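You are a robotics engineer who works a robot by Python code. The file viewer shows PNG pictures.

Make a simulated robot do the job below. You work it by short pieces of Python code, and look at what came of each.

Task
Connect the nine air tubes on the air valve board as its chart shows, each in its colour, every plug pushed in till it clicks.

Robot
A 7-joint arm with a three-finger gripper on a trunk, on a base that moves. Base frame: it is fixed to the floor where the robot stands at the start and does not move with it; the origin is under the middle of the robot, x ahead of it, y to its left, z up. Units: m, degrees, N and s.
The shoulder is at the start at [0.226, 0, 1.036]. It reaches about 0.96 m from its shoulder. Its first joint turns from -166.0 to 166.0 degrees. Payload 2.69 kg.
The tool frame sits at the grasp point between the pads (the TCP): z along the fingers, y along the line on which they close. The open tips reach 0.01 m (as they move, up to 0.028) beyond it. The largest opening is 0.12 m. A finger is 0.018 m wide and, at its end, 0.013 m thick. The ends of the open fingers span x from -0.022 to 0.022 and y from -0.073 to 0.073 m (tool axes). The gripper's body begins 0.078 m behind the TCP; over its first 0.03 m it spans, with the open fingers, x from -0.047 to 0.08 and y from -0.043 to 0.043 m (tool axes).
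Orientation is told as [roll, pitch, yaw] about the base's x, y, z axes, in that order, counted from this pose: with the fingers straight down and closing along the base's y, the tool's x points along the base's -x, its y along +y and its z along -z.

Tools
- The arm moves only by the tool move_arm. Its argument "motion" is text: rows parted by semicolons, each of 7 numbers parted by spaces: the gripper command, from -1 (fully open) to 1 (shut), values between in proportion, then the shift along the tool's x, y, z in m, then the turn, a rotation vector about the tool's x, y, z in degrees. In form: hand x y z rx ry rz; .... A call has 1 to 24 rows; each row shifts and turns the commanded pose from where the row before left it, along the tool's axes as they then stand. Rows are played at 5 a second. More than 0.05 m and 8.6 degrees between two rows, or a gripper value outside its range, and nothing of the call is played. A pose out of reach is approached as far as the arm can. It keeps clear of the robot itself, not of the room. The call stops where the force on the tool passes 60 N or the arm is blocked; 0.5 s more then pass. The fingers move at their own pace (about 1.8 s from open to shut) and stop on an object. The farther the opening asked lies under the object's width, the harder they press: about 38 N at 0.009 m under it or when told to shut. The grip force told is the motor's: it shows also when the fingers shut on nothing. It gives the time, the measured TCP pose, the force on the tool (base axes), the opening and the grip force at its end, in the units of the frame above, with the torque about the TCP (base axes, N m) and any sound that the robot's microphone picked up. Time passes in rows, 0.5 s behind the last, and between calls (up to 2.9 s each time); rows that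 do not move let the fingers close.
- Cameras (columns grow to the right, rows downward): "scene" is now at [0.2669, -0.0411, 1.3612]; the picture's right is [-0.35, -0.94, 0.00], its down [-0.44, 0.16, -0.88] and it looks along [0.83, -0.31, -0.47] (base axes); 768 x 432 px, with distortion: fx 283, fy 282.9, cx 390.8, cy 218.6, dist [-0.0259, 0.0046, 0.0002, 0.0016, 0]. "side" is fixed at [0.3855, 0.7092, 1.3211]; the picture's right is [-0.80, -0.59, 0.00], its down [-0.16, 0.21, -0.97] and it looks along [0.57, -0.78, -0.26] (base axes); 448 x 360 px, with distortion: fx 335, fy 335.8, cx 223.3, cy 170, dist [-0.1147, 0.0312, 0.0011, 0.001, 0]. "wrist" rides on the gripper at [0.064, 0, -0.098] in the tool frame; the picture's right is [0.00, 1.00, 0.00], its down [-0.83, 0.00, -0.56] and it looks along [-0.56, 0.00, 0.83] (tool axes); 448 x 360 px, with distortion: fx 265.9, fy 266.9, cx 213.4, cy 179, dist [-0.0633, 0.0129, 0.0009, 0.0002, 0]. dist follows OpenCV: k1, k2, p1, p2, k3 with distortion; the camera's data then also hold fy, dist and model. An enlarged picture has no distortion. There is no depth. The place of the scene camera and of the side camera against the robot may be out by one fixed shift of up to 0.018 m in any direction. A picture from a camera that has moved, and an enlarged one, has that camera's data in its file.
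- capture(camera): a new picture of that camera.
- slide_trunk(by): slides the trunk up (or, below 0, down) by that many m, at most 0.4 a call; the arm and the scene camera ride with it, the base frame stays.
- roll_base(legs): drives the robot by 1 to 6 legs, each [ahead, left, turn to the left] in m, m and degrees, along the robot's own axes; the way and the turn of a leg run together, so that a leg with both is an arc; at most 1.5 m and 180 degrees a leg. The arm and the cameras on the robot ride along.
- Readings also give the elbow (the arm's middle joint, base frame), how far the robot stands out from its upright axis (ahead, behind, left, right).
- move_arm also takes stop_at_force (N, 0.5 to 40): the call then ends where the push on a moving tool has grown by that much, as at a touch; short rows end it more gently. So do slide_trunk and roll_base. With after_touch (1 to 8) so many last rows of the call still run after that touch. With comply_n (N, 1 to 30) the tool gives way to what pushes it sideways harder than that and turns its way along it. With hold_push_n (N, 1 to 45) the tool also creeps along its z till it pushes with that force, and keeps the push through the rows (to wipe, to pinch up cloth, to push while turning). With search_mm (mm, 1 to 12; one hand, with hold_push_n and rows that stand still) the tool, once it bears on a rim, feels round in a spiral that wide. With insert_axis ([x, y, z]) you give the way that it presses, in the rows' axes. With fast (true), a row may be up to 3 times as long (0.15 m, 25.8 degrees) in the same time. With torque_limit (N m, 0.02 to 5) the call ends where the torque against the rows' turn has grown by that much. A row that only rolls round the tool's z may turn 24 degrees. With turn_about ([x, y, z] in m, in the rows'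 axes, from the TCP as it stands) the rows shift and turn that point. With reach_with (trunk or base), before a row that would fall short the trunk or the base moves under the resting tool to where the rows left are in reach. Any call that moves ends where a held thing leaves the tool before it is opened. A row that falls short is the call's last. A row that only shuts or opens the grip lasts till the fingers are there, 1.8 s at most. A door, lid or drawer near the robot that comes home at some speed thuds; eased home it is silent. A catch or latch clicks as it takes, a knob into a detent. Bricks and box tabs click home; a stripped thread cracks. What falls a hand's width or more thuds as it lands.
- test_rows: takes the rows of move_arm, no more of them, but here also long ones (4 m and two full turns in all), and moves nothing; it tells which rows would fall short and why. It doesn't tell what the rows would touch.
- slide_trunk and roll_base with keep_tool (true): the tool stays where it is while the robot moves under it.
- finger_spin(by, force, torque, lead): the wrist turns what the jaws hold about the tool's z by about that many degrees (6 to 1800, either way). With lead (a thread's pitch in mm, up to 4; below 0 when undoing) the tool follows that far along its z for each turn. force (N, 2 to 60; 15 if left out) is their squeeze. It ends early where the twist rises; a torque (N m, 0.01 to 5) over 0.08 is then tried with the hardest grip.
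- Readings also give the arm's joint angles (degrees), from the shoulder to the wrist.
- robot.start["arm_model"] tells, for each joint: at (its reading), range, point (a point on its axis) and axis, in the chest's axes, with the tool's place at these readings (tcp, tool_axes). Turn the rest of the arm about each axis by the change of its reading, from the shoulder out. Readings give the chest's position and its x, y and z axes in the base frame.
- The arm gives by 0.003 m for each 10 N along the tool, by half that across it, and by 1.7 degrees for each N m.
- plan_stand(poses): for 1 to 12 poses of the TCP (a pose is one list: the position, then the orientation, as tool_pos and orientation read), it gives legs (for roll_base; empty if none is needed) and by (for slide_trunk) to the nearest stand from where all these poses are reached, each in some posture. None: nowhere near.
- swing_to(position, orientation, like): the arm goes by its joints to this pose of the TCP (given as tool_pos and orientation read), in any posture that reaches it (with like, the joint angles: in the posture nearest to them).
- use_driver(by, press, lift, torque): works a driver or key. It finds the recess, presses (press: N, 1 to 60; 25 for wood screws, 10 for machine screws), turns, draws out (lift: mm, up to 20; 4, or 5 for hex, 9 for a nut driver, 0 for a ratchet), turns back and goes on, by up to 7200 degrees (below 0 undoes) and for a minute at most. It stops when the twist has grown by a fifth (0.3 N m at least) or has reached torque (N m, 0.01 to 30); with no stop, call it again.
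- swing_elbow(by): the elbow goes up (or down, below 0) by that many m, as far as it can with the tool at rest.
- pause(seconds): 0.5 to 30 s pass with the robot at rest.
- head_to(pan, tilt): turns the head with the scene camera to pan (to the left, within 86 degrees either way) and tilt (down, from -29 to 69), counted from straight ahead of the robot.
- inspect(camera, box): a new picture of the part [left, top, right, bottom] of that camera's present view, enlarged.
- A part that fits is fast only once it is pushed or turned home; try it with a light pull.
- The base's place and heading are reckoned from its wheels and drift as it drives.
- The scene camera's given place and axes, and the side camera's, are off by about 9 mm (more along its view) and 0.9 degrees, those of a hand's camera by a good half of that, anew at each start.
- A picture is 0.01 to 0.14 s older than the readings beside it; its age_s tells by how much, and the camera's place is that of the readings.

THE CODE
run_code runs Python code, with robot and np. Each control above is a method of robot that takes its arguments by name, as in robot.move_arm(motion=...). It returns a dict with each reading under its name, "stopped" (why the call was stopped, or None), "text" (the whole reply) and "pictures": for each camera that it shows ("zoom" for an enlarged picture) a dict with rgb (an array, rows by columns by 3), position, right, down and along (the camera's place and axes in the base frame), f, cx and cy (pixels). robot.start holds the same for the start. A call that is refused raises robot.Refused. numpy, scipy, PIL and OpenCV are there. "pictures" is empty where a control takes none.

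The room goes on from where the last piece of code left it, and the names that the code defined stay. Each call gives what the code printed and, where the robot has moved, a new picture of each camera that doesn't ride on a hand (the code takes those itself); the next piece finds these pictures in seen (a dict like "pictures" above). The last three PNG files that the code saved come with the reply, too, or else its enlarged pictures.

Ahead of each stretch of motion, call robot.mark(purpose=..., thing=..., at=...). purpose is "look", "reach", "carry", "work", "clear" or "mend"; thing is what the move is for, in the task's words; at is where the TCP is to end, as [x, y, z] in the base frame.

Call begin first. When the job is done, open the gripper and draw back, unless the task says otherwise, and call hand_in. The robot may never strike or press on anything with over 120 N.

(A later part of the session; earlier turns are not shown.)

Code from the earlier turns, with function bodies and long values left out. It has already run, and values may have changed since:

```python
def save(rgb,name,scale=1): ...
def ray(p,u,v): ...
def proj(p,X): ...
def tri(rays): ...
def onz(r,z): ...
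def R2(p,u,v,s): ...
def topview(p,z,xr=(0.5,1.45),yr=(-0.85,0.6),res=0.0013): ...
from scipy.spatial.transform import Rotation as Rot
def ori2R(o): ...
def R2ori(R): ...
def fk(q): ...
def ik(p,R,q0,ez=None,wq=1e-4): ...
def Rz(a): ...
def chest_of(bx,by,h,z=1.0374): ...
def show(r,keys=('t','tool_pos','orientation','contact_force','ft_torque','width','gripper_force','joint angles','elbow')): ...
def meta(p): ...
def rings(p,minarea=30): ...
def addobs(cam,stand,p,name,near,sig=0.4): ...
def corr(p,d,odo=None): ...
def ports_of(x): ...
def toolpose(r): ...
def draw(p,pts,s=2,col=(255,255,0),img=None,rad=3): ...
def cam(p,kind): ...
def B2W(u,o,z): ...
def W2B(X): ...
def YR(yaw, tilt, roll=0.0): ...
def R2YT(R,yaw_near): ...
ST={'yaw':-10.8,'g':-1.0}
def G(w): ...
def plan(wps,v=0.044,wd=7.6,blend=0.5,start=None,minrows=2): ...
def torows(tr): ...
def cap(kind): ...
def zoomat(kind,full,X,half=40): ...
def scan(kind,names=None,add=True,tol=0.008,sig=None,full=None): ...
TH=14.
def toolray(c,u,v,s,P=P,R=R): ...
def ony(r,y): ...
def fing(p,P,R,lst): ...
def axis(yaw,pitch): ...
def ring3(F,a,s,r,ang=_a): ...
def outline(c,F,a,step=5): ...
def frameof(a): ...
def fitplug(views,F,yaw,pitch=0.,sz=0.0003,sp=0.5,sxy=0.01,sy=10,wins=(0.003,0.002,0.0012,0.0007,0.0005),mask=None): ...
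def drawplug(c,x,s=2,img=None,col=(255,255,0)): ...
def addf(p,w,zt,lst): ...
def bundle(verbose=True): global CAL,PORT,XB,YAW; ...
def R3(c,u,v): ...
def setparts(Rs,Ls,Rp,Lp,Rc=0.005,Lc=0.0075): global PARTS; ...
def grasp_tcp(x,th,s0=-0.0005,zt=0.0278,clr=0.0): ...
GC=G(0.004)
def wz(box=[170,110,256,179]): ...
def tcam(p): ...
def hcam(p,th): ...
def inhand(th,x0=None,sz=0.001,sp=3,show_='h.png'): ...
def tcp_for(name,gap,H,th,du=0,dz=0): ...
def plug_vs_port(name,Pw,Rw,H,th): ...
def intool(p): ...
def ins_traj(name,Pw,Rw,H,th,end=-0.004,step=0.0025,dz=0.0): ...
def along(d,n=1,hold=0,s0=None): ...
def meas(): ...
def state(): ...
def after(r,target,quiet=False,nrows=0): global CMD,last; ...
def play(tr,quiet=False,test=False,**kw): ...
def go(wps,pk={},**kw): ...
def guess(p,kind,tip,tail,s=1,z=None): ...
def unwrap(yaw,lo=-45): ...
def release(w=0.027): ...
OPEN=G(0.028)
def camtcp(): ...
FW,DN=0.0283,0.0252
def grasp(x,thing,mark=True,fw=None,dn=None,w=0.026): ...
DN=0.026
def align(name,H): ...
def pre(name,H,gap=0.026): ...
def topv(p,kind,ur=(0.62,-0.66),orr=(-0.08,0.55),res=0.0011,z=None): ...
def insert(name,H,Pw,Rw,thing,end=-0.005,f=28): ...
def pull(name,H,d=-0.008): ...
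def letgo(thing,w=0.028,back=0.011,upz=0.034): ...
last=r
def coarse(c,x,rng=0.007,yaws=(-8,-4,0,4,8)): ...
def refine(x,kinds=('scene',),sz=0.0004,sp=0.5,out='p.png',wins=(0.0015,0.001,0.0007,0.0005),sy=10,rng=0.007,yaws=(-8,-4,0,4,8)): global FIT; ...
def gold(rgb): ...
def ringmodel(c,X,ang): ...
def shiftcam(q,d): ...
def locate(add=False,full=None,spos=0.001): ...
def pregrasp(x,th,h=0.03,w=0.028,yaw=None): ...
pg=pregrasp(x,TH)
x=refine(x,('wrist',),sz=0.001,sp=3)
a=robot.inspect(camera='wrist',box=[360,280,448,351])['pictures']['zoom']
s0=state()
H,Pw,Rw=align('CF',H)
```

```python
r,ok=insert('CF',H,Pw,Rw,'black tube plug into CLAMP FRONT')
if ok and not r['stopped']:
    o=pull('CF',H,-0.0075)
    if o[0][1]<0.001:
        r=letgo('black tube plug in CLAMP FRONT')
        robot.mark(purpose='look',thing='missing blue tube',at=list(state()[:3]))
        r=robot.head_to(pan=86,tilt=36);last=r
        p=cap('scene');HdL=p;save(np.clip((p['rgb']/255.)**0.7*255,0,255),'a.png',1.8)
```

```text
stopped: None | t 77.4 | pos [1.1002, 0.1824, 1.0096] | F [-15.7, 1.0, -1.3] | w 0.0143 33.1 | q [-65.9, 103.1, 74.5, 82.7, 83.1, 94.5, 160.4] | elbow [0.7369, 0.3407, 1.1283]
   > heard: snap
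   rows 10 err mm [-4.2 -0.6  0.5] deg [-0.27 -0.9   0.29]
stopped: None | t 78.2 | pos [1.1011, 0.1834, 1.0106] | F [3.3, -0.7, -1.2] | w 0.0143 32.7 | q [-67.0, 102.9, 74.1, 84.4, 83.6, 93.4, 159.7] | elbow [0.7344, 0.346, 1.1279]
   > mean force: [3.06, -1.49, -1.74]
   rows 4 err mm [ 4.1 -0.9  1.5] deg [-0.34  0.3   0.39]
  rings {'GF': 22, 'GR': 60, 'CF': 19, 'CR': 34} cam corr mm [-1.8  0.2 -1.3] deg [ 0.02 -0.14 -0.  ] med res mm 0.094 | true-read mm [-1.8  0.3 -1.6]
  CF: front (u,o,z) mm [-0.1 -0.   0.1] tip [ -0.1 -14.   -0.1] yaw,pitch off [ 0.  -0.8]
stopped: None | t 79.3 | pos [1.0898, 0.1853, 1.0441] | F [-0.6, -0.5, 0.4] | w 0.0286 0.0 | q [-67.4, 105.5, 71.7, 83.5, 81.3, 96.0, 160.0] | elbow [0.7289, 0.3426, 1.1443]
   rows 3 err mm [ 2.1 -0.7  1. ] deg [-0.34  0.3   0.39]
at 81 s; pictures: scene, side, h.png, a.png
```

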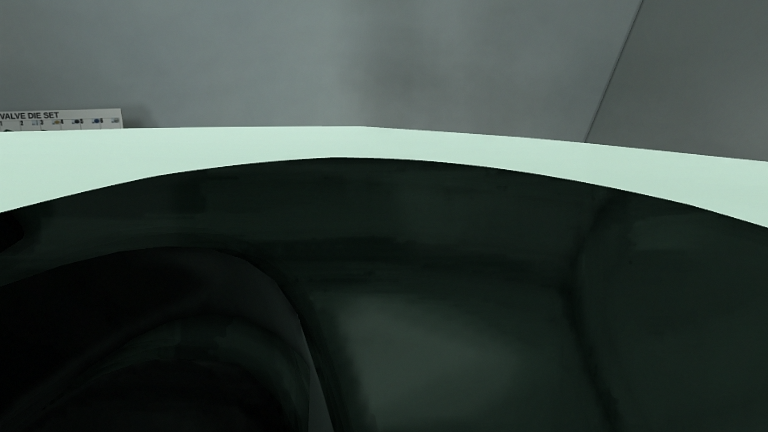

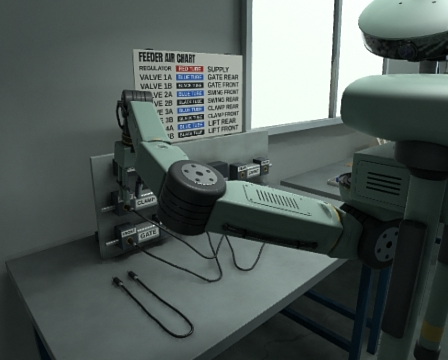

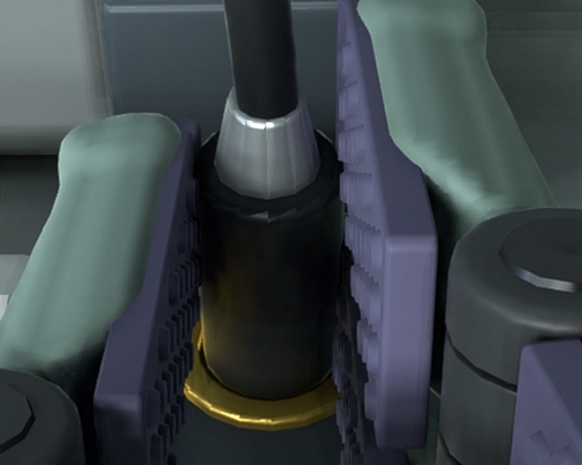

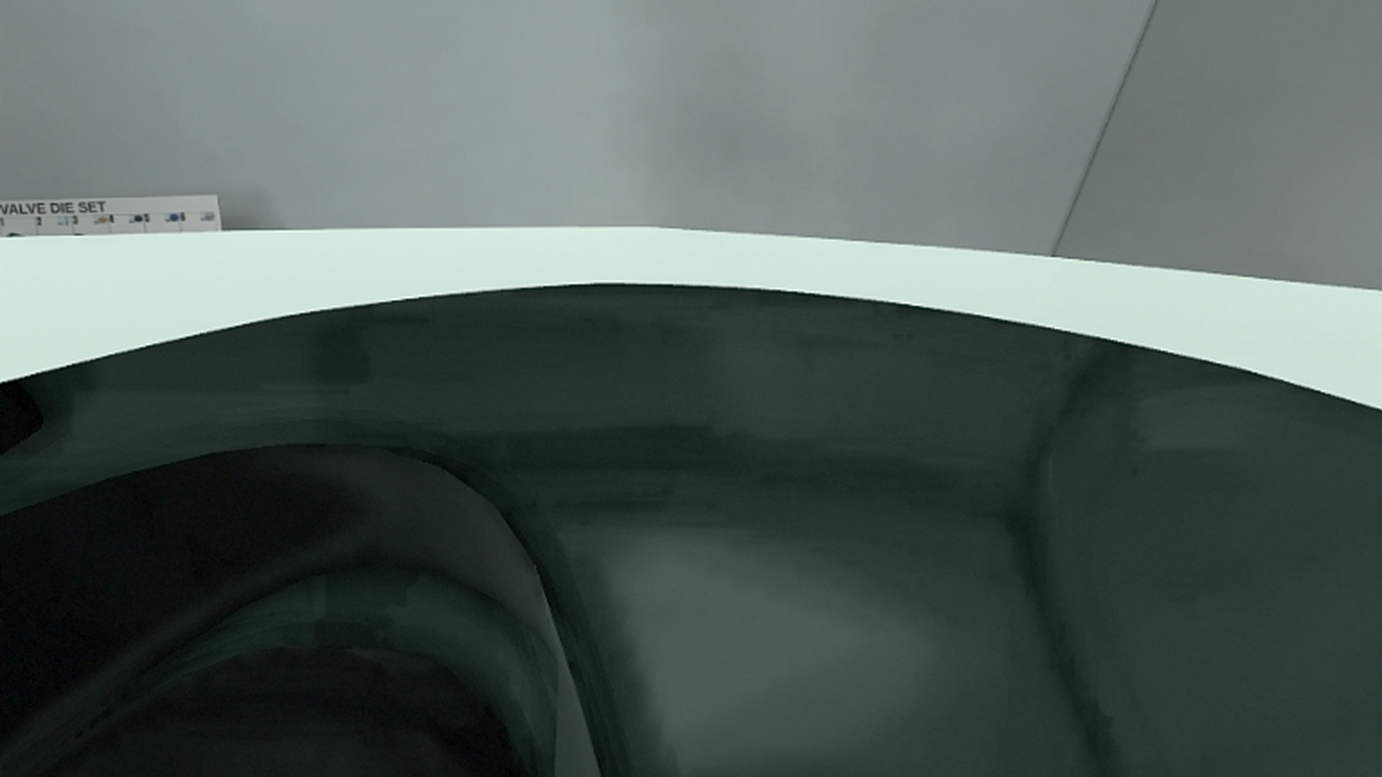

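```python
r=robot.head_to(pan=-12,tilt=47);last=r
p=cap('scene');_=scan('scene',full=p,add=False)
x=guess(p,'scene',(459,219.5),(445,230));x=refine(x,('scene','side'),sz=0.0005,sp=3,out='p0.png')
robot.mark(purpose='reach',thing='third black tube, second plug',at=list(grasp_tcp(x,TH)))
x[4]=0 if abs(x[4])<2 else x[4]
pg=pregrasp(x,TH);print(pg)
r=go([[*B2W(0.27,0.13,1.06),-12,TH,0,OPEN],[*B2W(-0.08,0.16,0.99),pg[3]+8,TH,0,OPEN],pg])
x=refine(x,('wrist',),sz=0.001,sp=2)
save(cap('wrist')['rgb'],'a.png',2)
```

```text
scene {'GR': (np.float64(-0.5), np.float64(0.4)), 'CR': (np.float64(-0.5), np.float64(0.2)), 'REG': (np.float64(-0.5), np.float64(0.0)), 'SUP': (np.float64(-0.5), np.float64(0.2)), '1A': (np.float64(-0.3), np.float64(0.1)), '2A': (np.float64(-0.2), np.float64(0.1)), '3A': (np.float64(-0.1), np.float64(0.2)), '4A': (np.float64(-0.0), np.float64(0.2)), '4B': (np.float64(-0.1), np.float64(0.5)), 'LR': (np.float64(0.1), np.float64(0.5)), 'LF': (np.float64(0.3), np.float64(0.4)), 'SR': (np.float64(0.2), np.float64(0.4)), 'SF': (np.float64(0.5), np.float64(0.4))} size [1.009 1.005 1.009 1.009 1.    0.998 0.998 0.993 0.997 1.001 0.995 1.005 0.999]
  plug [  0.8954  -0.2477   0.826  -72.3053   0.0955] board(u,o) [-0.1606  0.1532] {'inl': 0.96, 'found': [np.float64(1.0), np.float64(0.0)], 'med': 0.092, 'ok': False} moved mm [ 1.6 -3.1 -0. ]
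[np.float64(0.886848342013089), np.float64(-0.22076676803909223), np.float64(0.8819937294679231), np.float64(-72.30528638401204), np.float64(14.0), 0, 0.5333333333333333]
stopped: None | t 87.1 | pos [0.8855, -0.2216, 0.8808] | F [0.8, 0.5, -0.8] | w 0.0286 0.0 | q [-35.6, 96.2, 82.7, 116.5, 85.8, 80.5, 160.1] | elbow [0.8506, 0.1924, 1.0797]
   rows 15 err mm [-1.3 -0.8 -1.2] deg [-0.42  0.   -0.1 ]
  plug [  0.8984  -0.249    0.8261 -72.7859  -0.0395] board(u,o) [-0.1613  0.15  ] {'inl': 0.95, 'found': [np.float64(0.94)], 'med': 0.059, 'ok': True} moved mm [ 2.9 -1.2  0.1]
at 87 s; pictures: scene, side, p0.png, p.png, a.png
```

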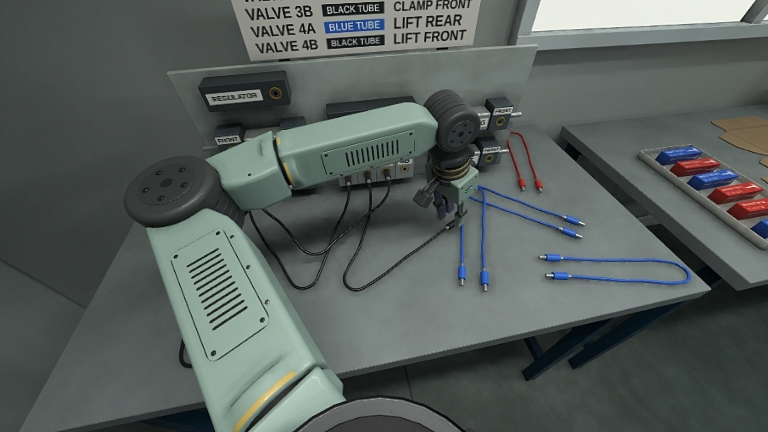

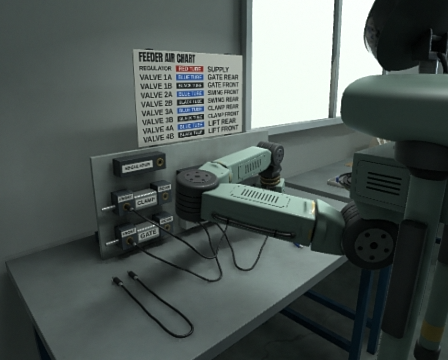

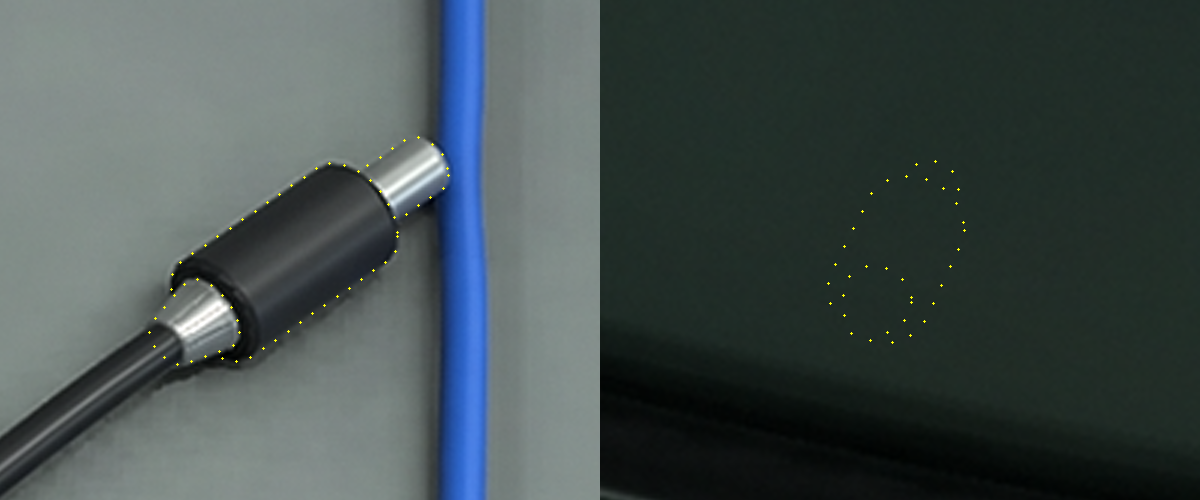

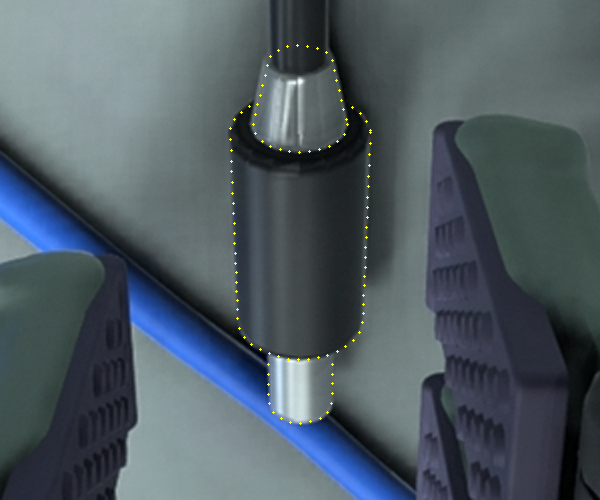

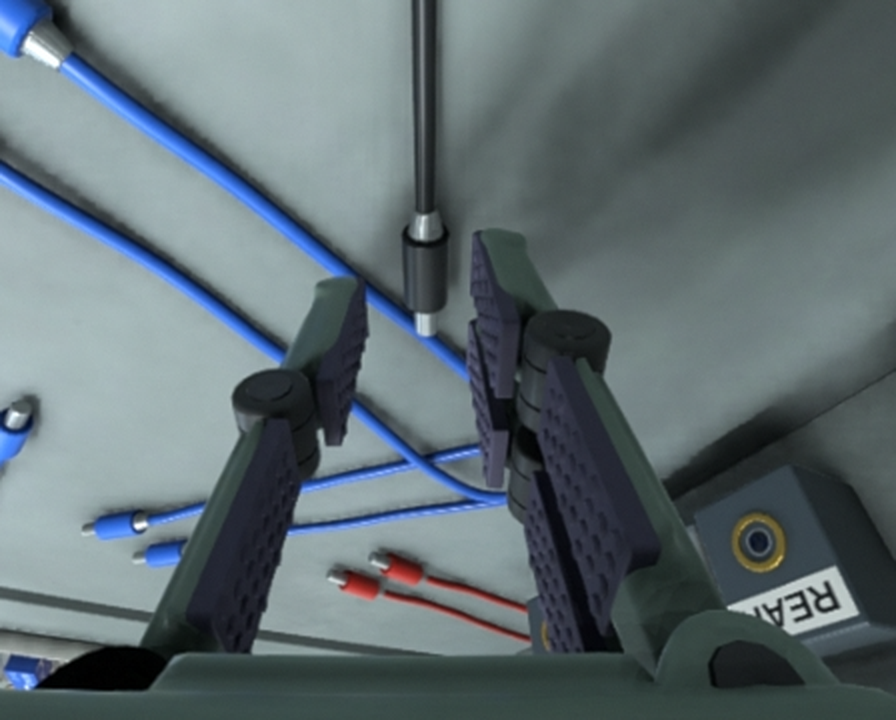

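```python
x[4]=0
H=grasp(x,'third black tube, second plug',w=0.0215)
assert 0.0125<last['width']<0.016
robot.mark(purpose='carry',thing='black tube plug to SWING REAR',at=list(pre('SR',H,0)[:3]))
s0=state()
r=go([[*(s0[:3]+[0.0,0.0,0.05]),s0[3]+6,TH,0,GC],[*B2W(-0.168,0.105,1.005),-16,TH,0,GC],pre('SR',H)],pk=dict(v=0.036))
H,Pw,Rw=align('SR',H)
```

```text
cam-implied minus cmd mm [ 1.9 -1.  -0.2]
stopped: None | t 89.3 | pos [0.8882, -0.2185, 0.8526] | F [0.4, 0.1, -0.3] | w 0.0138 32.1 | q [-35.9, 94.5, 86.0, 117.2, 89.0, 78.8, 159.9] | elbow [0.8475, 0.1934, 1.067]
   > mean force: [0.16, -0.2, 0.63]
   rows 6 err mm [-1.8  3.4  0.5] deg [ 0.06 -0.4   0.29]
  in hand [ 0.0295 -0.0001 -0.0257 -0.2406 -0.1758] {'inl': 0.91, 'found': [np.float64(0.69)], 'med': 0.073}
stopped: None | t 91.9 | pos [0.9884, -0.2734, 1.0083] | F [0.3, 0.4, -0.7] | w 0.0138 32.7 | q [-18.1, 110.9, 82.1, 85.9, 83.2, 94.4, 109.9] | elbow [0.844, 0.0822, 1.1689]
   rows 11 err mm [-1.5  0.8 -0.8] deg [-0.27  0.3   0.19]
  in hand [ 0.0296 -0.0002 -0.0258 -0.578  -0.1346] {'inl': 0.9, 'found': [np.float64(0.68)], 'med': 0.071}
  rings {'2A': 38, '3A': 60, '4A': 60, '2B': 44, '3B': 44, '4B': 60, 'LR': 37, 'LF': 60, 'SR': 52, 'SF': 60} cam corr mm [0.6 0.8 0.4] deg [-0.05 -0.1  -0.02] med res mm 0.099 | true-read mm [-0.1  1.1  0.7]
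  SR: front (u,o,z) mm [ 1.6 27.7  0. ] tip [ 1.5 13.7  0.1] yaw,pitch off [-0.2  0.3]
at 92 s; pictures: scene, side, h.png
```

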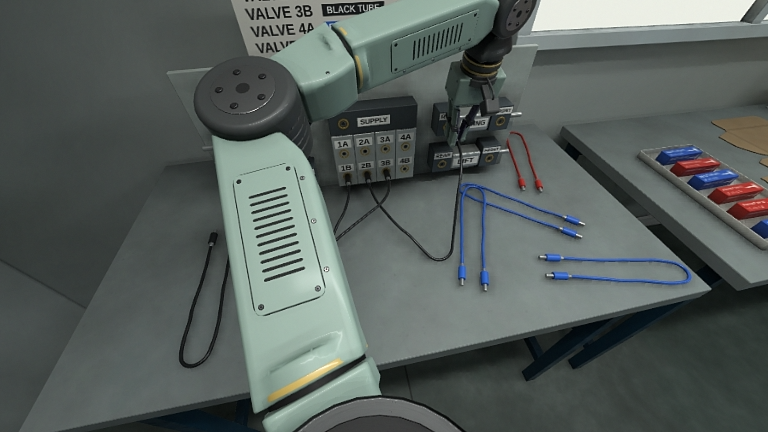

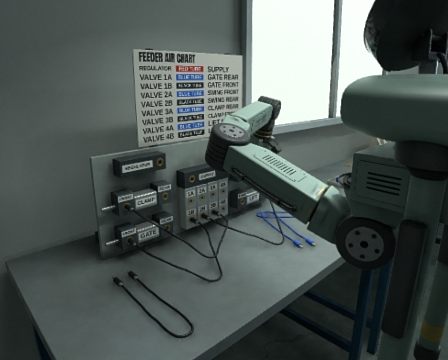

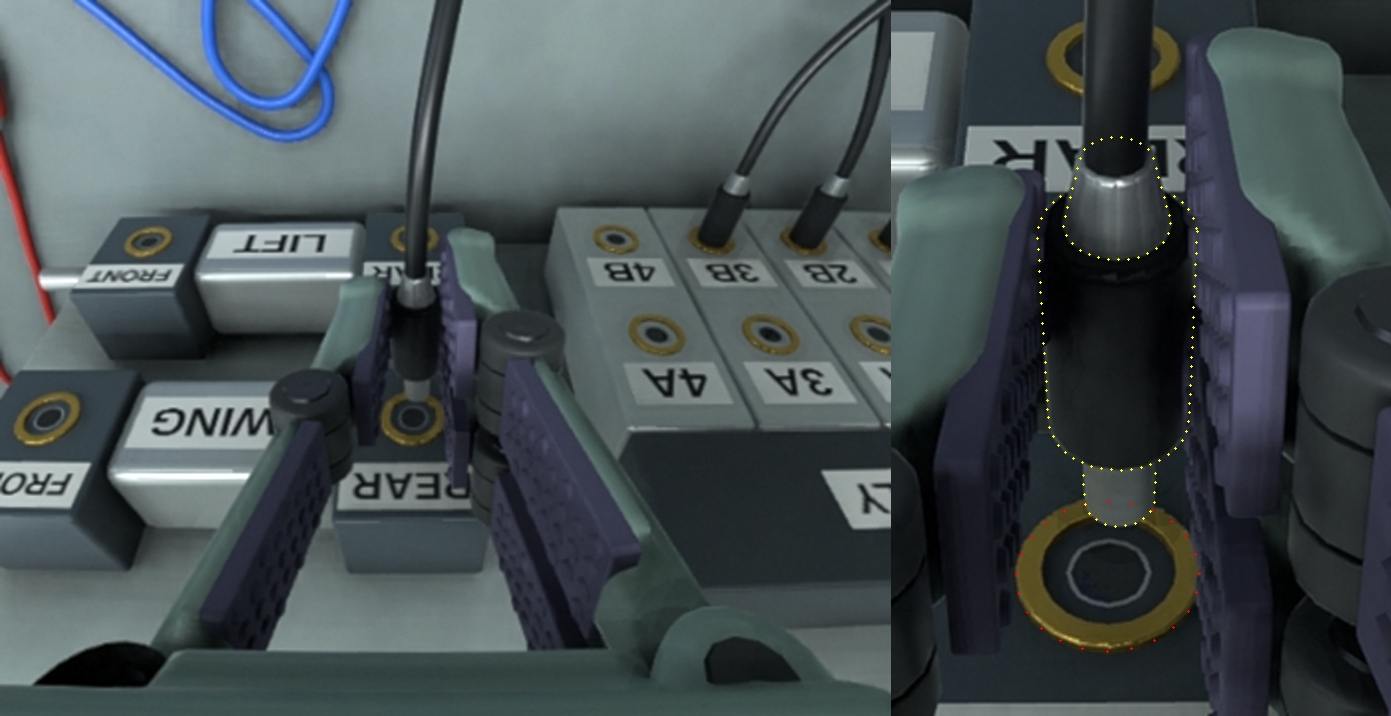

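```python
def seat(name,H,Pw,Rw,thing,d=-0.008):
    r,ok=insert(name,H,Pw,Rw,thing)
    if not ok or r['stopped']: print('NOT SEATED');return False
    o=pull(name,H,d);return o[0][1]<0.0012
ok=seat('SR',H,Pw,Rw,'black tube plug into SWING REAR');print(ok)
save(topv(cap('scene'),'scene',orr=(-0.05,0.45)),'c.png')
```

```text
stopped: None | t 94.2 | pos [1.0154, -0.2794, 1.0112] | F [-16.3, 6.9, 0.5] | w 0.0138 31.9 | q [-15.1, 110.1, 83.5, 77.9, 83.4, 94.8, 115.0] | elbow [0.8493, 0.0649, 1.1653]
   > heard: snap
   rows 10 err mm [-5.   0.3  2. ] deg [-0.45 -0.9   0.  ]
stopped: None | t 95.1 | pos [1.0147, -0.2804, 1.0109] | F [4.9, 0.7, 1.7] | w 0.0138 31.7 | q [-15.8, 110.3, 83.3, 79.6, 84.1, 94.1, 113.9] | elbow [0.8508, 0.067, 1.1633]
   > mean force: [4.0, 0.62, 1.25]
   rows 4 err mm [ 2.2 -2.1  1.7] deg [-0.3   0.2  -0.19]
  rings {'3A': 60, '4A': 60, '2B': 44, '3B': 44, '4B': 60, 'LR': 38, 'LF': 60, 'SR': 19, 'SF': 36} cam corr mm [ 0.7  0.7 -0.7] deg [-0.07 -0.18 -0.02] med res mm 0.103 | true-read mm [-0.1  1.8 -1. ]
  SR: front (u,o,z) mm [-0.   0.7  0.8] tip [ -0.1 -13.3   0.9] yaw,pitch off [-0.1  0.3]
True
at 95 s; pictures: scene, side, h.png, c.png
```

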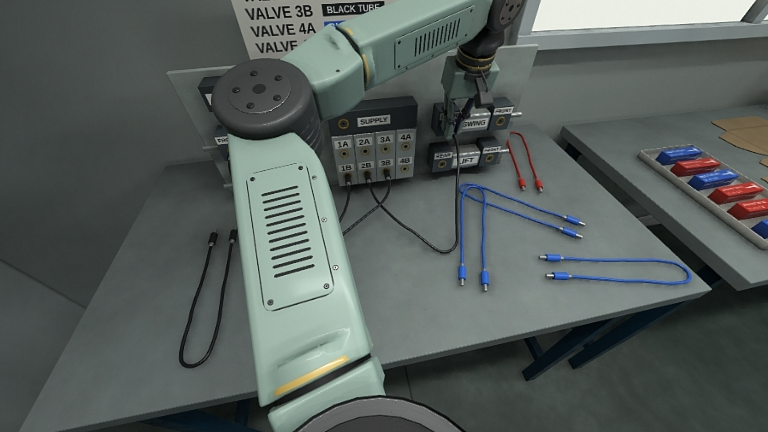

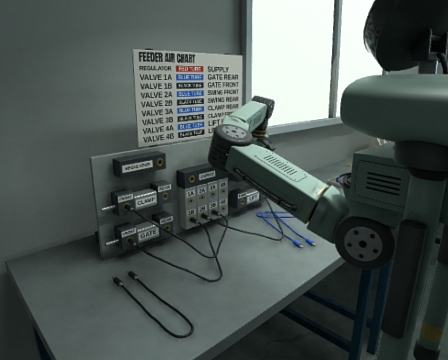

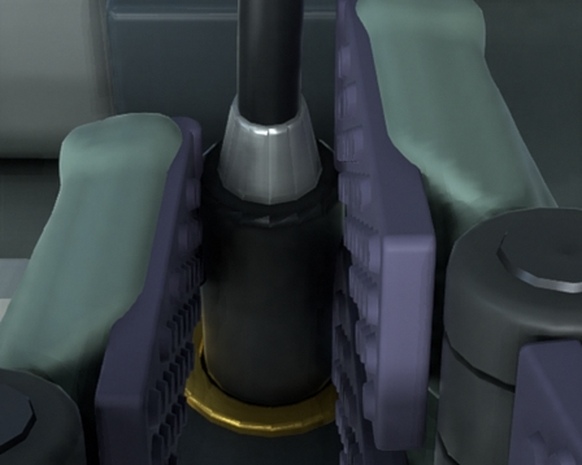

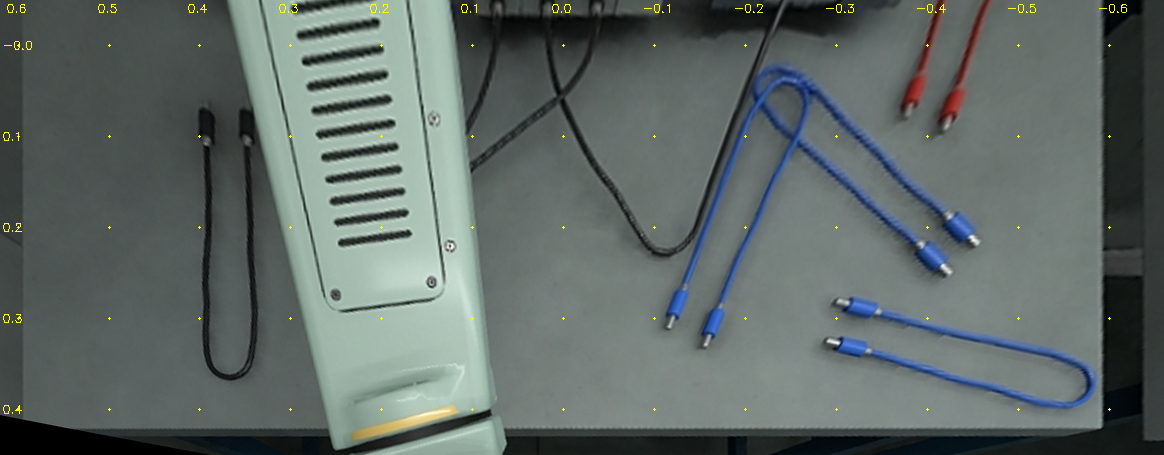

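```python
ROLL=0.
def tcp_for(name,gap,H,th,du=0,dz=0,roll=None):
    roll=ROLL if roll is None else roll
    A=Rz(H[3])@Rot.from_euler('y',-H[4],degrees=True).as_matrix()
    M=Rz(YAW)@Rot.from_euler('x',roll,degrees=True).as_matrix()@A.T
    y,t,r_=R2YT(M@YR(0,th),YAW)
    n=Rz(YAW)@[1,0,0];l=Rz(YAW)@[0,1,0]
    return np.array([*(PORT[name]-n*gap+l*du+[0,0,dz]-M@H[:3]),y,t,r_,ST['g']])
def chk(w,q0=None,ez=0.1):
    c=np.array(last['chest position']);Rc=np.array(last['chest axes']).T
    Rc=Rz(last['robot x, y, heading'][2])
    q0=np.array(last['joint angles']) if q0 is None else q0
    q,ep,er,pts=ik(Rc.T@(np.array(w[:3])-c),Rc.T@YR(*w[3:6]),q0,ez=ez)
    print('  q',np.round(q),'err',round(ep,4),round(er,1),'elbow',np.round(W2B(Rc@pts[3]+c),2),'wrist',np.round(W2B(Rc@pts[5]+c),2));return q
Hn=np.array([FW,0,-DN,0,0])
print(W2B(np.array(last['chest position'])+Rz(-11)@[0.1,0,0]))
for ro in (0,35,40,45): chk(tcp_for('LR',-0.005,Hn,TH,roll=ro))
chk(tcp_for('LF',-0.005,Hn,TH));chk(tcp_for('SF',-0.005,Hn,TH));chk(tcp_for('REG',-0.005,Hn,TH));chk(tcp_for('SUP',-0.005,Hn,TH))
p=cap('scene')
xa=guess(p,'scene',(461.5,286),(462,264));xa=refine(xa,('scene',),out='p0.png')
chk(pregrasp(xa,TH),q0=np.array([-20,110,100,110,60,85,-60.]))
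```

```text
[0.0888 0.5887 1.0371]
  q [-17. 106.  94.  85.  86.  83. 111.] err 0.0 0.0 elbow [0.15 0.25 1.14] wrist [-0.17  0.08  1.13]
  q [  9. 108. 113.  62.  91. 105. 119.] err 0.0 0.0 elbow [-0.    0.25  1.14] wrist [-0.32  0.08  1.09]
  q [ 14. 109. 119.  59.  89. 106. 122.] err 0.0 0.0 elbow [-0.03  0.26  1.14] wrist [-0.33  0.08  1.07]
  q [ 19. 109. 126.  55.  86. 107. 124.] err 0.0 0.0 elbow [-0.05  0.27  1.13] wrist [-0.35  0.08  1.06]
  q [  5. 107. 101.  64.  83.  82. 111.] err 0.0 0.0 elbow [0.02 0.25 1.14] wrist [-0.3   0.08  1.13]
  q [  8. 105.  82.  55.  95.  99. 117.] err 0.0 0.0 elbow [0.   0.25 1.14] wrist [-0.3   0.08  1.24]
  q [-49. 103.  57.  78.  91. 113. 148.] err 0.0 0.0 elbow [0.33 0.34 1.14] wrist [0.18 0.08 1.35]
  q [-44. 104.  69.  90.  86. 101. 132.] err 0.0 0.0 elbow [0.3  0.32 1.14] wrist [0.06 0.08 1.27]
  plug [  0.7577  -0.1797   0.826  148.348   -0.0694] board(u,o) [-0.1178  0.3007] {'inl': 0.94, 'found': [np.float64(0.99)], 'med': 0.075, 'ok': True} moved mm [ 0.3 -0.6 -0. ]
  q [-26. 106.  89. 116.  62.  90. -67.] err 0.0 0.0 elbow [0.21 0.26 1.14] wrist [-0.15  0.22  1.11]
at 95 s; pictures: p0.png
```

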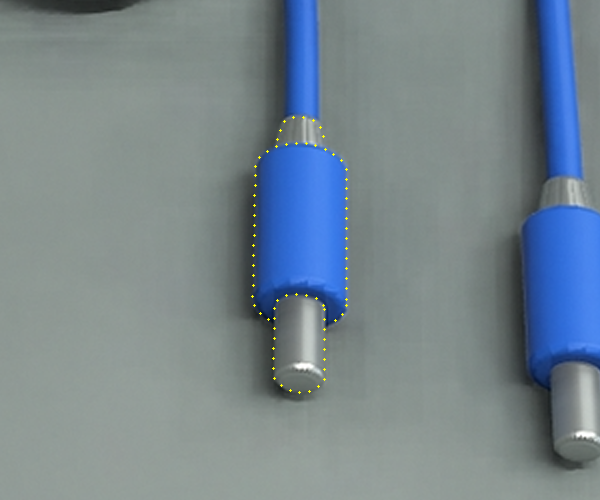

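```python
x=xa;x[4]=0
r=letgo('black tube plug in SWING REAR')
robot.mark(purpose='reach',thing='first blue tube, first plug',at=list(grasp_tcp(x,TH)))
pg=pregrasp(x,TH)
r=go([[*B2W(-0.165,0.15,1.05),15,TH,0,OPEN],[*B2W(-0.13,0.275,0.97),125,TH,0,OPEN],pg],pk=dict(wd=8.3))
x=refine(x,('wrist',),sz=0.001,sp=0.5)
save(cap('wrist')['rgb'],'a.png',2)
```

```text
stopped: None | t 96.1 | pos [1.0027, -0.2775, 1.0442] | F [-0.1, -0.7, -0.6] | w 0.028 0.1 | q [-15.5, 112.9, 81.2, 78.3, 81.6, 97.0, 114.3] | elbow [0.845, 0.0661, 1.1834]
   rows 3 err mm [-0.4 -0.9  1. ] deg [-0.38 -0.2  -0.1 ]
stopped: None | t 100.7 | pos [0.7803, -0.1941, 0.8832] | F [0.4, 0.2, -0.5] | w 0.028 0.1 | q [-27.1, 109.6, 90.8, 115.5, 59.2, 86.8, -64.7] | elbow [0.8461, 0.1357, 1.1562]
   rows 21 err mm [-1.5  0.4  1.2] deg [0.1  0.4  0.19]
  plug [  0.7589  -0.1822   0.8263 148.0903   0.0321] board(u,o) [-0.12    0.2991] {'inl': 0.94, 'found': [np.float64(0.97)], 'med': 0.032, 'ok': True} moved mm [ 1.2 -2.5  0.3]
at 101 s; pictures: scene, side, p.png, a.png
```

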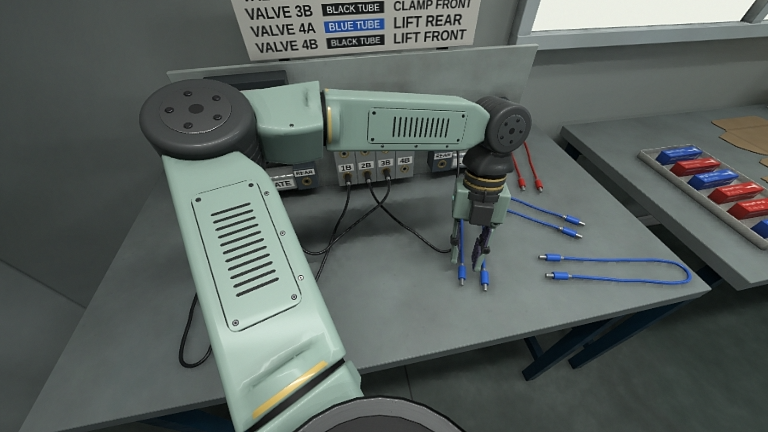

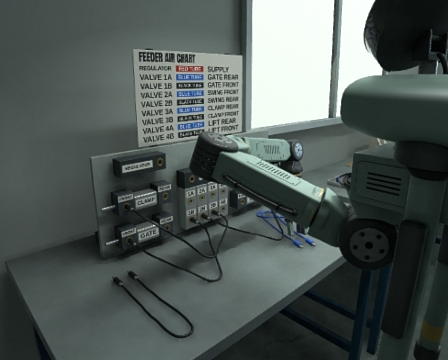

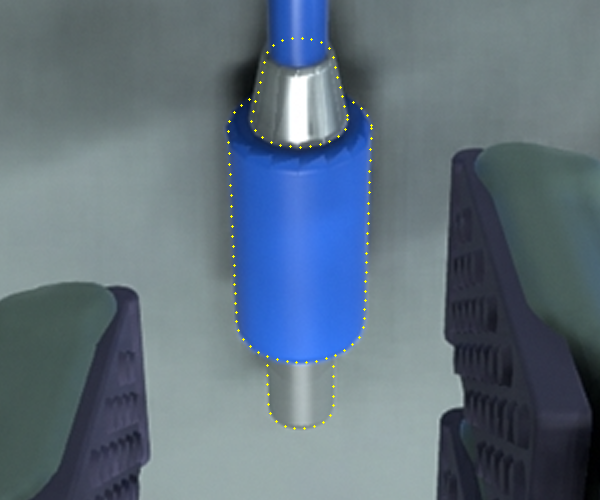

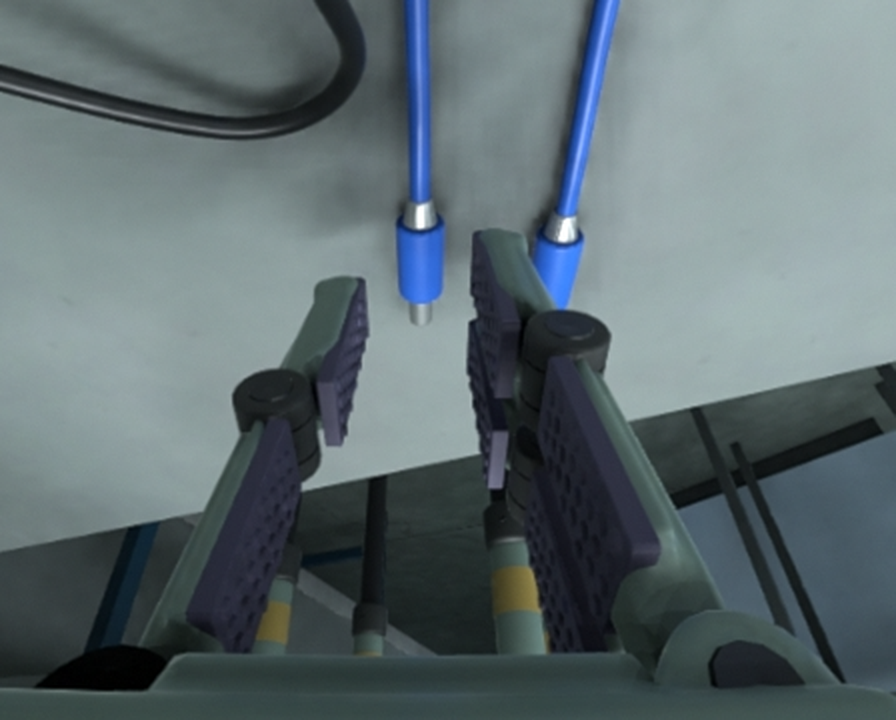

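```python
x[4]=0
H=grasp(x,'first blue tube, first plug')
assert 0.0125<last['width']<0.016
ROLL=40.
robot.mark(purpose='carry',thing='blue tube plug to LIFT REAR',at=list(pre('LR',H,0)[:3]))
s0=state()
r=go([[*(s0[:3]+[0.0,0.0,0.055]),s0[3]-8,TH,0,GC],[*B2W(-0.185,0.225,0.935),75,TH,5,GC],[*B2W(-0.215,0.13,0.912),5,TH,32,GC],pre('LR',H)],pk=dict(v=0.036,wd=8.0))
H,Pw,Rw=align('LR',H)
```

```text
cam-implied minus cmd mm [ 1.  -1.5  1.7]
stopped: None | t 102.8 | pos [0.782, -0.1973, 0.851] | F [-0.7, -1.9, 2.7] | w 0.0144 35.0 | q [-26.1, 107.6, 94.2, 116.4, 63.1, 83.8, -64.9] | elbow [0.8511, 0.1299, 1.1417]
   > mean force: [-0.37, -0.84, 4.2]
   rows 6 err mm [-0.9 -0.2 -1.3] deg [-0.32 -0.3   0.29]
  in hand [ 0.0287 -0.0001 -0.0259  0.1643  0.0784] {'inl': 0.86, 'found': [np.float64(0.64)], 'med': 0.074}
stopped: None | t 107.9 | pos [0.9861, -0.2906, 0.8958] | F [0.2, 0.4, -0.7] | w 0.0144 35.3 | q [9.5, 108.3, 112.5, 68.9, 91.1, 109.6, 114.8] | elbow [0.8246, -0.0759, 1.1361]
   rows 23 err mm [-1.7 -0.  -2.6] deg [-0.24  0.3   0.03]
  in hand [ 0.0287  0.0001 -0.0258  0.7674  0.1193] {'inl': 0.94, 'found': [np.float64(0.69)], 'med': 0.066}
  rings {'GR': 27, '1A': 42, '2A': 26, '3A': 32, '4A': 60, '1B': 28, '2B': 32, '3B': 44, '4B': 60, 'LR': 38} cam corr mm [ 1.8  0.1 -1. ] deg [-0.08  0.05 -0.  ] med res mm 0.093 | true-read mm [-1.2  0.   0. ]
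  LR: front (u,o,z) mm [-0.6 28.7 -2.2] tip [-0.5 14.7 -2. ] yaw,pitch off [0.1 0.9]
at 108 s; pictures: scene, side, h.png
```

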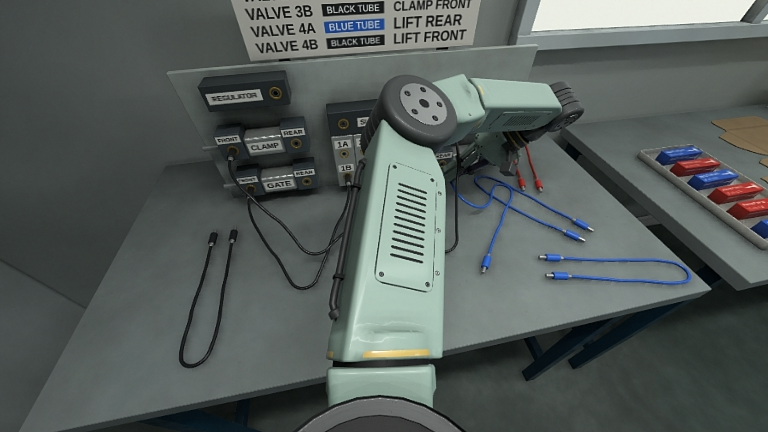

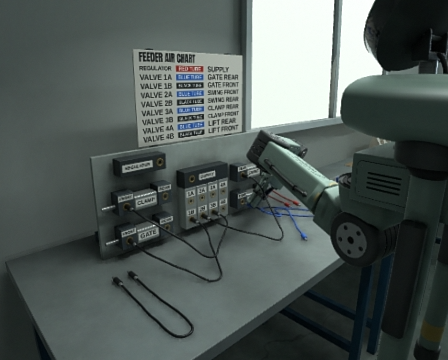

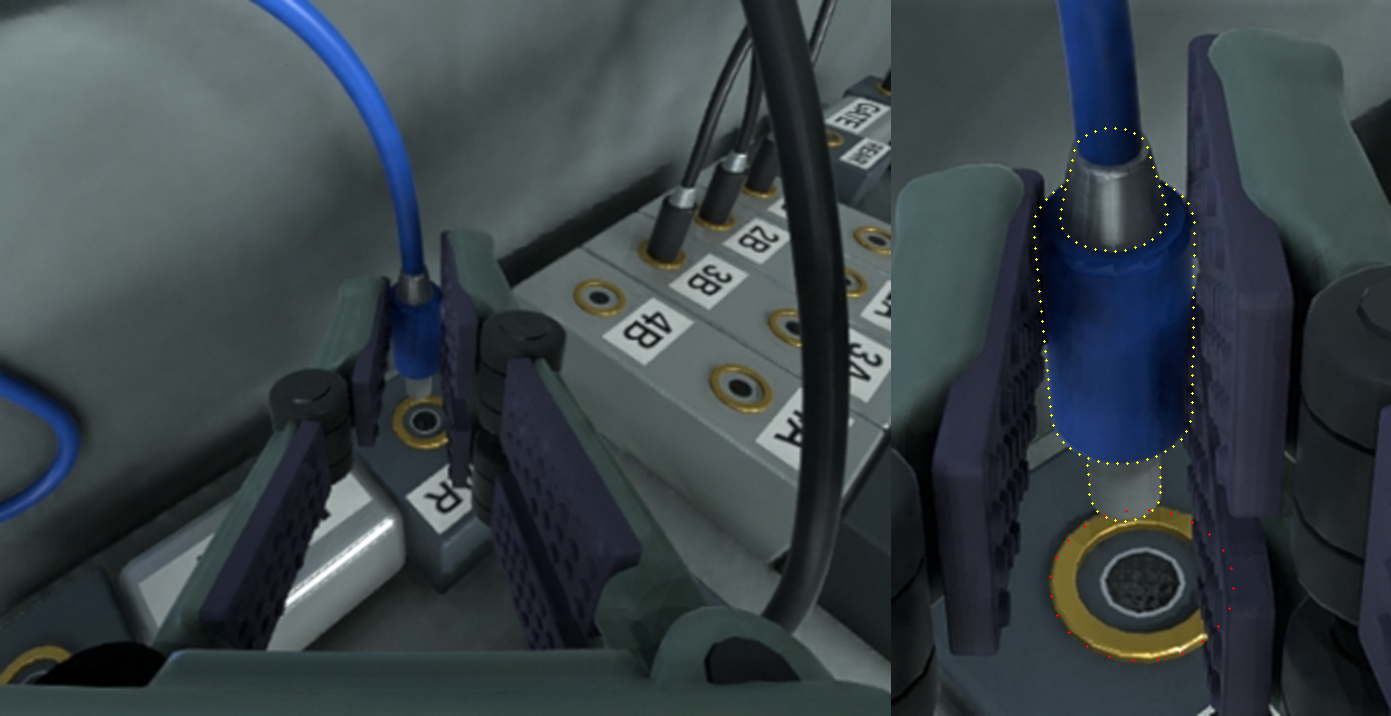

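```python
def letgo(thing,w=0.028,back=0.011,upz=0.034):
    s0=state();a=s0.copy();a[6]=G(w);a[:3]+=Rz(YAW)@[0.0015,0,0]
    up=a.copy();up[:3]+=Rz(YAW)@Rot.from_euler('x',s0[5],degrees=True).as_matrix()@[-back,0,upz]
    robot.mark(purpose='clear',thing=thing,at=list(up[:3]))
    return play(np.vstack([s0,a,plan([up],start=a,v=0.025)[1:]]))
ok=seat('LR',H,Pw,Rw,'blue tube plug into LIFT REAR');print(ok)
a=robot.inspect(camera='side',box=[215,150,320,250])['pictures']['zoom'];save(a['rgb'],'a.png',2)
```

```text
stopped: None | t 110.3 | pos [1.0147, -0.2967, 0.899] | F [-15.4, 6.9, 0.0] | w 0.0144 34.9 | q [12.5, 106.4, 114.1, 58.3, 92.5, 109.5, 122.5] | elbow [0.8169, -0.0936, 1.124]
   > heard: snap
   rows 10 err mm [-3.7 -0.8  0.6] deg [-0.26 -1.24  0.37]
stopped: None | t 111.1 | pos [1.0144, -0.2962, 0.8985] | F [4.3, -0.1, -1.2] | w 0.0144 35.1 | q [11.8, 106.9, 113.9, 60.4, 92.7, 109.0, 121.3] | elbow [0.8193, -0.0902, 1.1275]
   > mean force: [2.03, 1.31, -1.0]
   rows 4 err mm [ 3.9 -1.7  0.1] deg [-0.17 -0.11  0.04]
  rings {'GR': 60, '2A': 44, '3A': 60, '4A': 60, '1B': 28, '2B': 33, '3B': 44, '4B': 60, 'LR': 18, 'SR': 5} cam corr mm [-0.1  0.3 -0.7] deg [0.05 0.08 0.07] med res mm 0.099 | true-read mm [-0.4  1.1 -0. ]
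  LR: front (u,o,z) mm [ 0.2 -0.5  0.1] tip [  0.2 -14.5   0.1] yaw,pitch off [0.2 0.1]
True
at 111 s; pictures: scene, side, h.png, a.png
```

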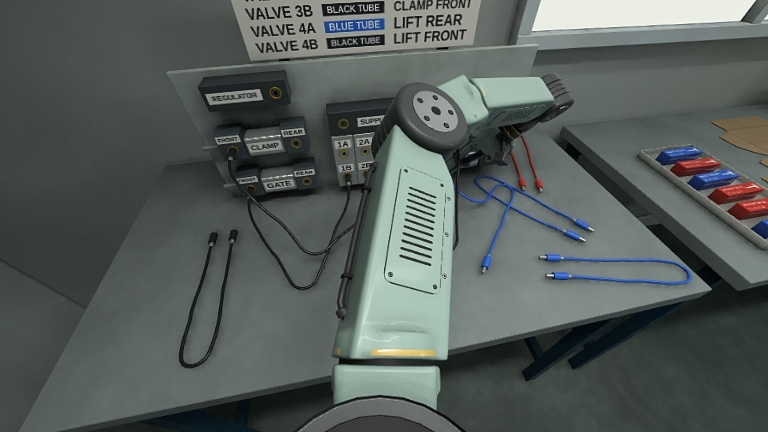

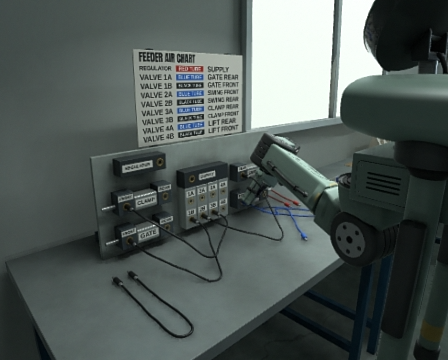

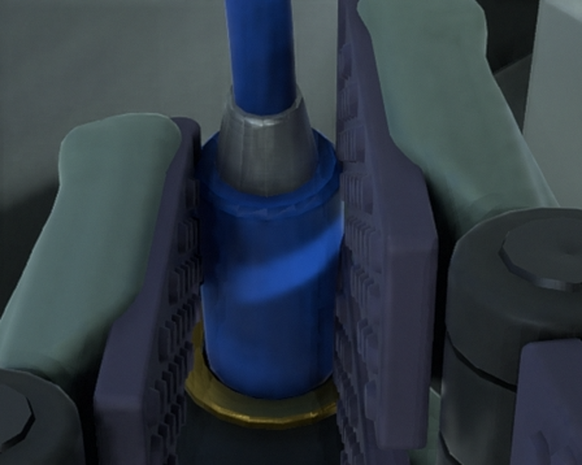

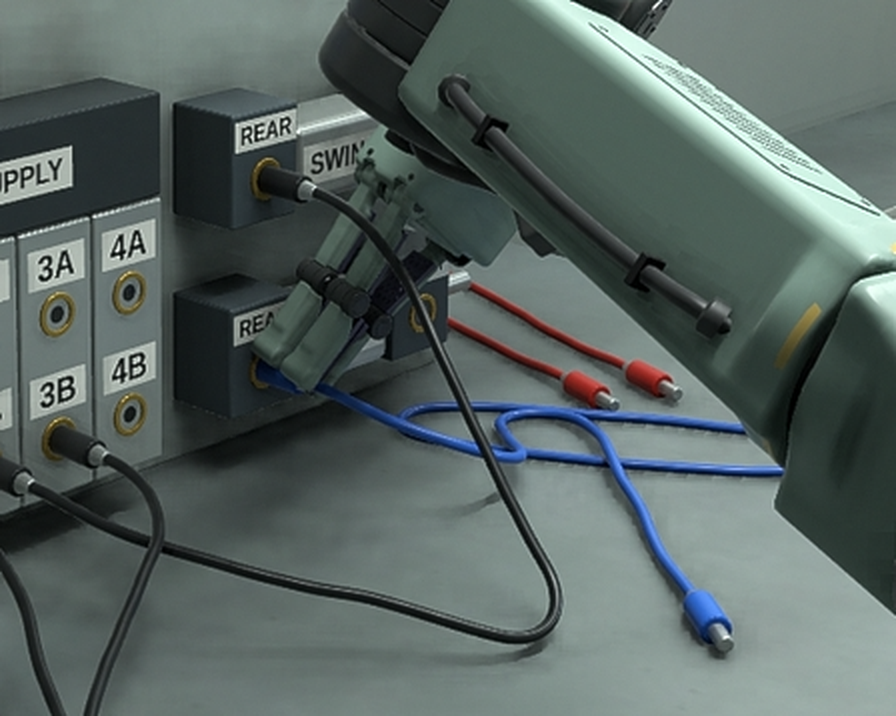

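```python
p=cap('scene')
x=guess(p,'scene',(234,229.5),(231.5,246));x=refine(x,('scene','side'),out='p0.png');x[4]=0
r=letgo('blue tube plug in LIFT REAR');ROLL=0.
robot.mark(purpose='reach',thing='fourth black tube, first plug',at=list(grasp_tcp(x,TH)))
pg=pregrasp(x,TH)
r=go([[*B2W(-0.235,0.13,0.99),-10,TH,28,OPEN],[*B2W(-0.13,0.19,1.03),-10,TH,5,OPEN],[*B2W(0.35,0.17,1.02),-10,TH,0,OPEN],[*(np.array(pg[:3])+[-0.012,0.006,0.05]),pg[3],TH,0,OPEN],pg],pk=dict(v=0.047))
x=refine(x,('wrist',),sz=0.001,sp=0.5)
save(cap('wrist')['rgb'],'a.png',2)
```

```text
plug [ 1.0568  0.2382  0.8258 -9.8769  0.0188] board(u,o) [0.3462 0.0797] {'inl': 0.93, 'found': [np.float64(0.93), np.float64(0.96)], 'med': 0.111, 'ok': True} moved mm [ 8.3 -1.8 -0.2]
stopped: None | t 112.1 | pos [0.9989, -0.3161, 0.9245] | F [0.6, -0.5, -0.4] | w 0.0283 0.1 | q [15.2, 108.1, 113.1, 56.7, 91.8, 111.5, 122.7] | elbow [0.8065, -0.1067, 1.1357]
   rows 3 err mm [ 1.6 -1.7  0. ] deg [-0.15 -0.24  0.06]
stopped: None | t 116.5 | pos [1.0306, 0.2438, 0.8797] | F [0.0, -0.2, 0.1] | w 0.0283 0.1 | q [-82.9, 88.7, 78.7, 103.1, 93.6, 88.6, 159.1] | elbow [0.6539, 0.4082, 1.0371]
   rows 20 err mm [ 1.6  0.7 -2.1] deg [ 0.08 -0.4   0.  ]
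  plug [  1.0593   0.2377   0.8259 -10.1999   0.0057] board(u,o) [0.3461 0.0772] {'inl': 0.96, 'found': [np.float64(0.88)], 'med': 0.041, 'ok': True} moved mm [ 2.5 -0.5  0.1]
at 117 s; pictures: scene, side, p0.png, p.png, a.png
```

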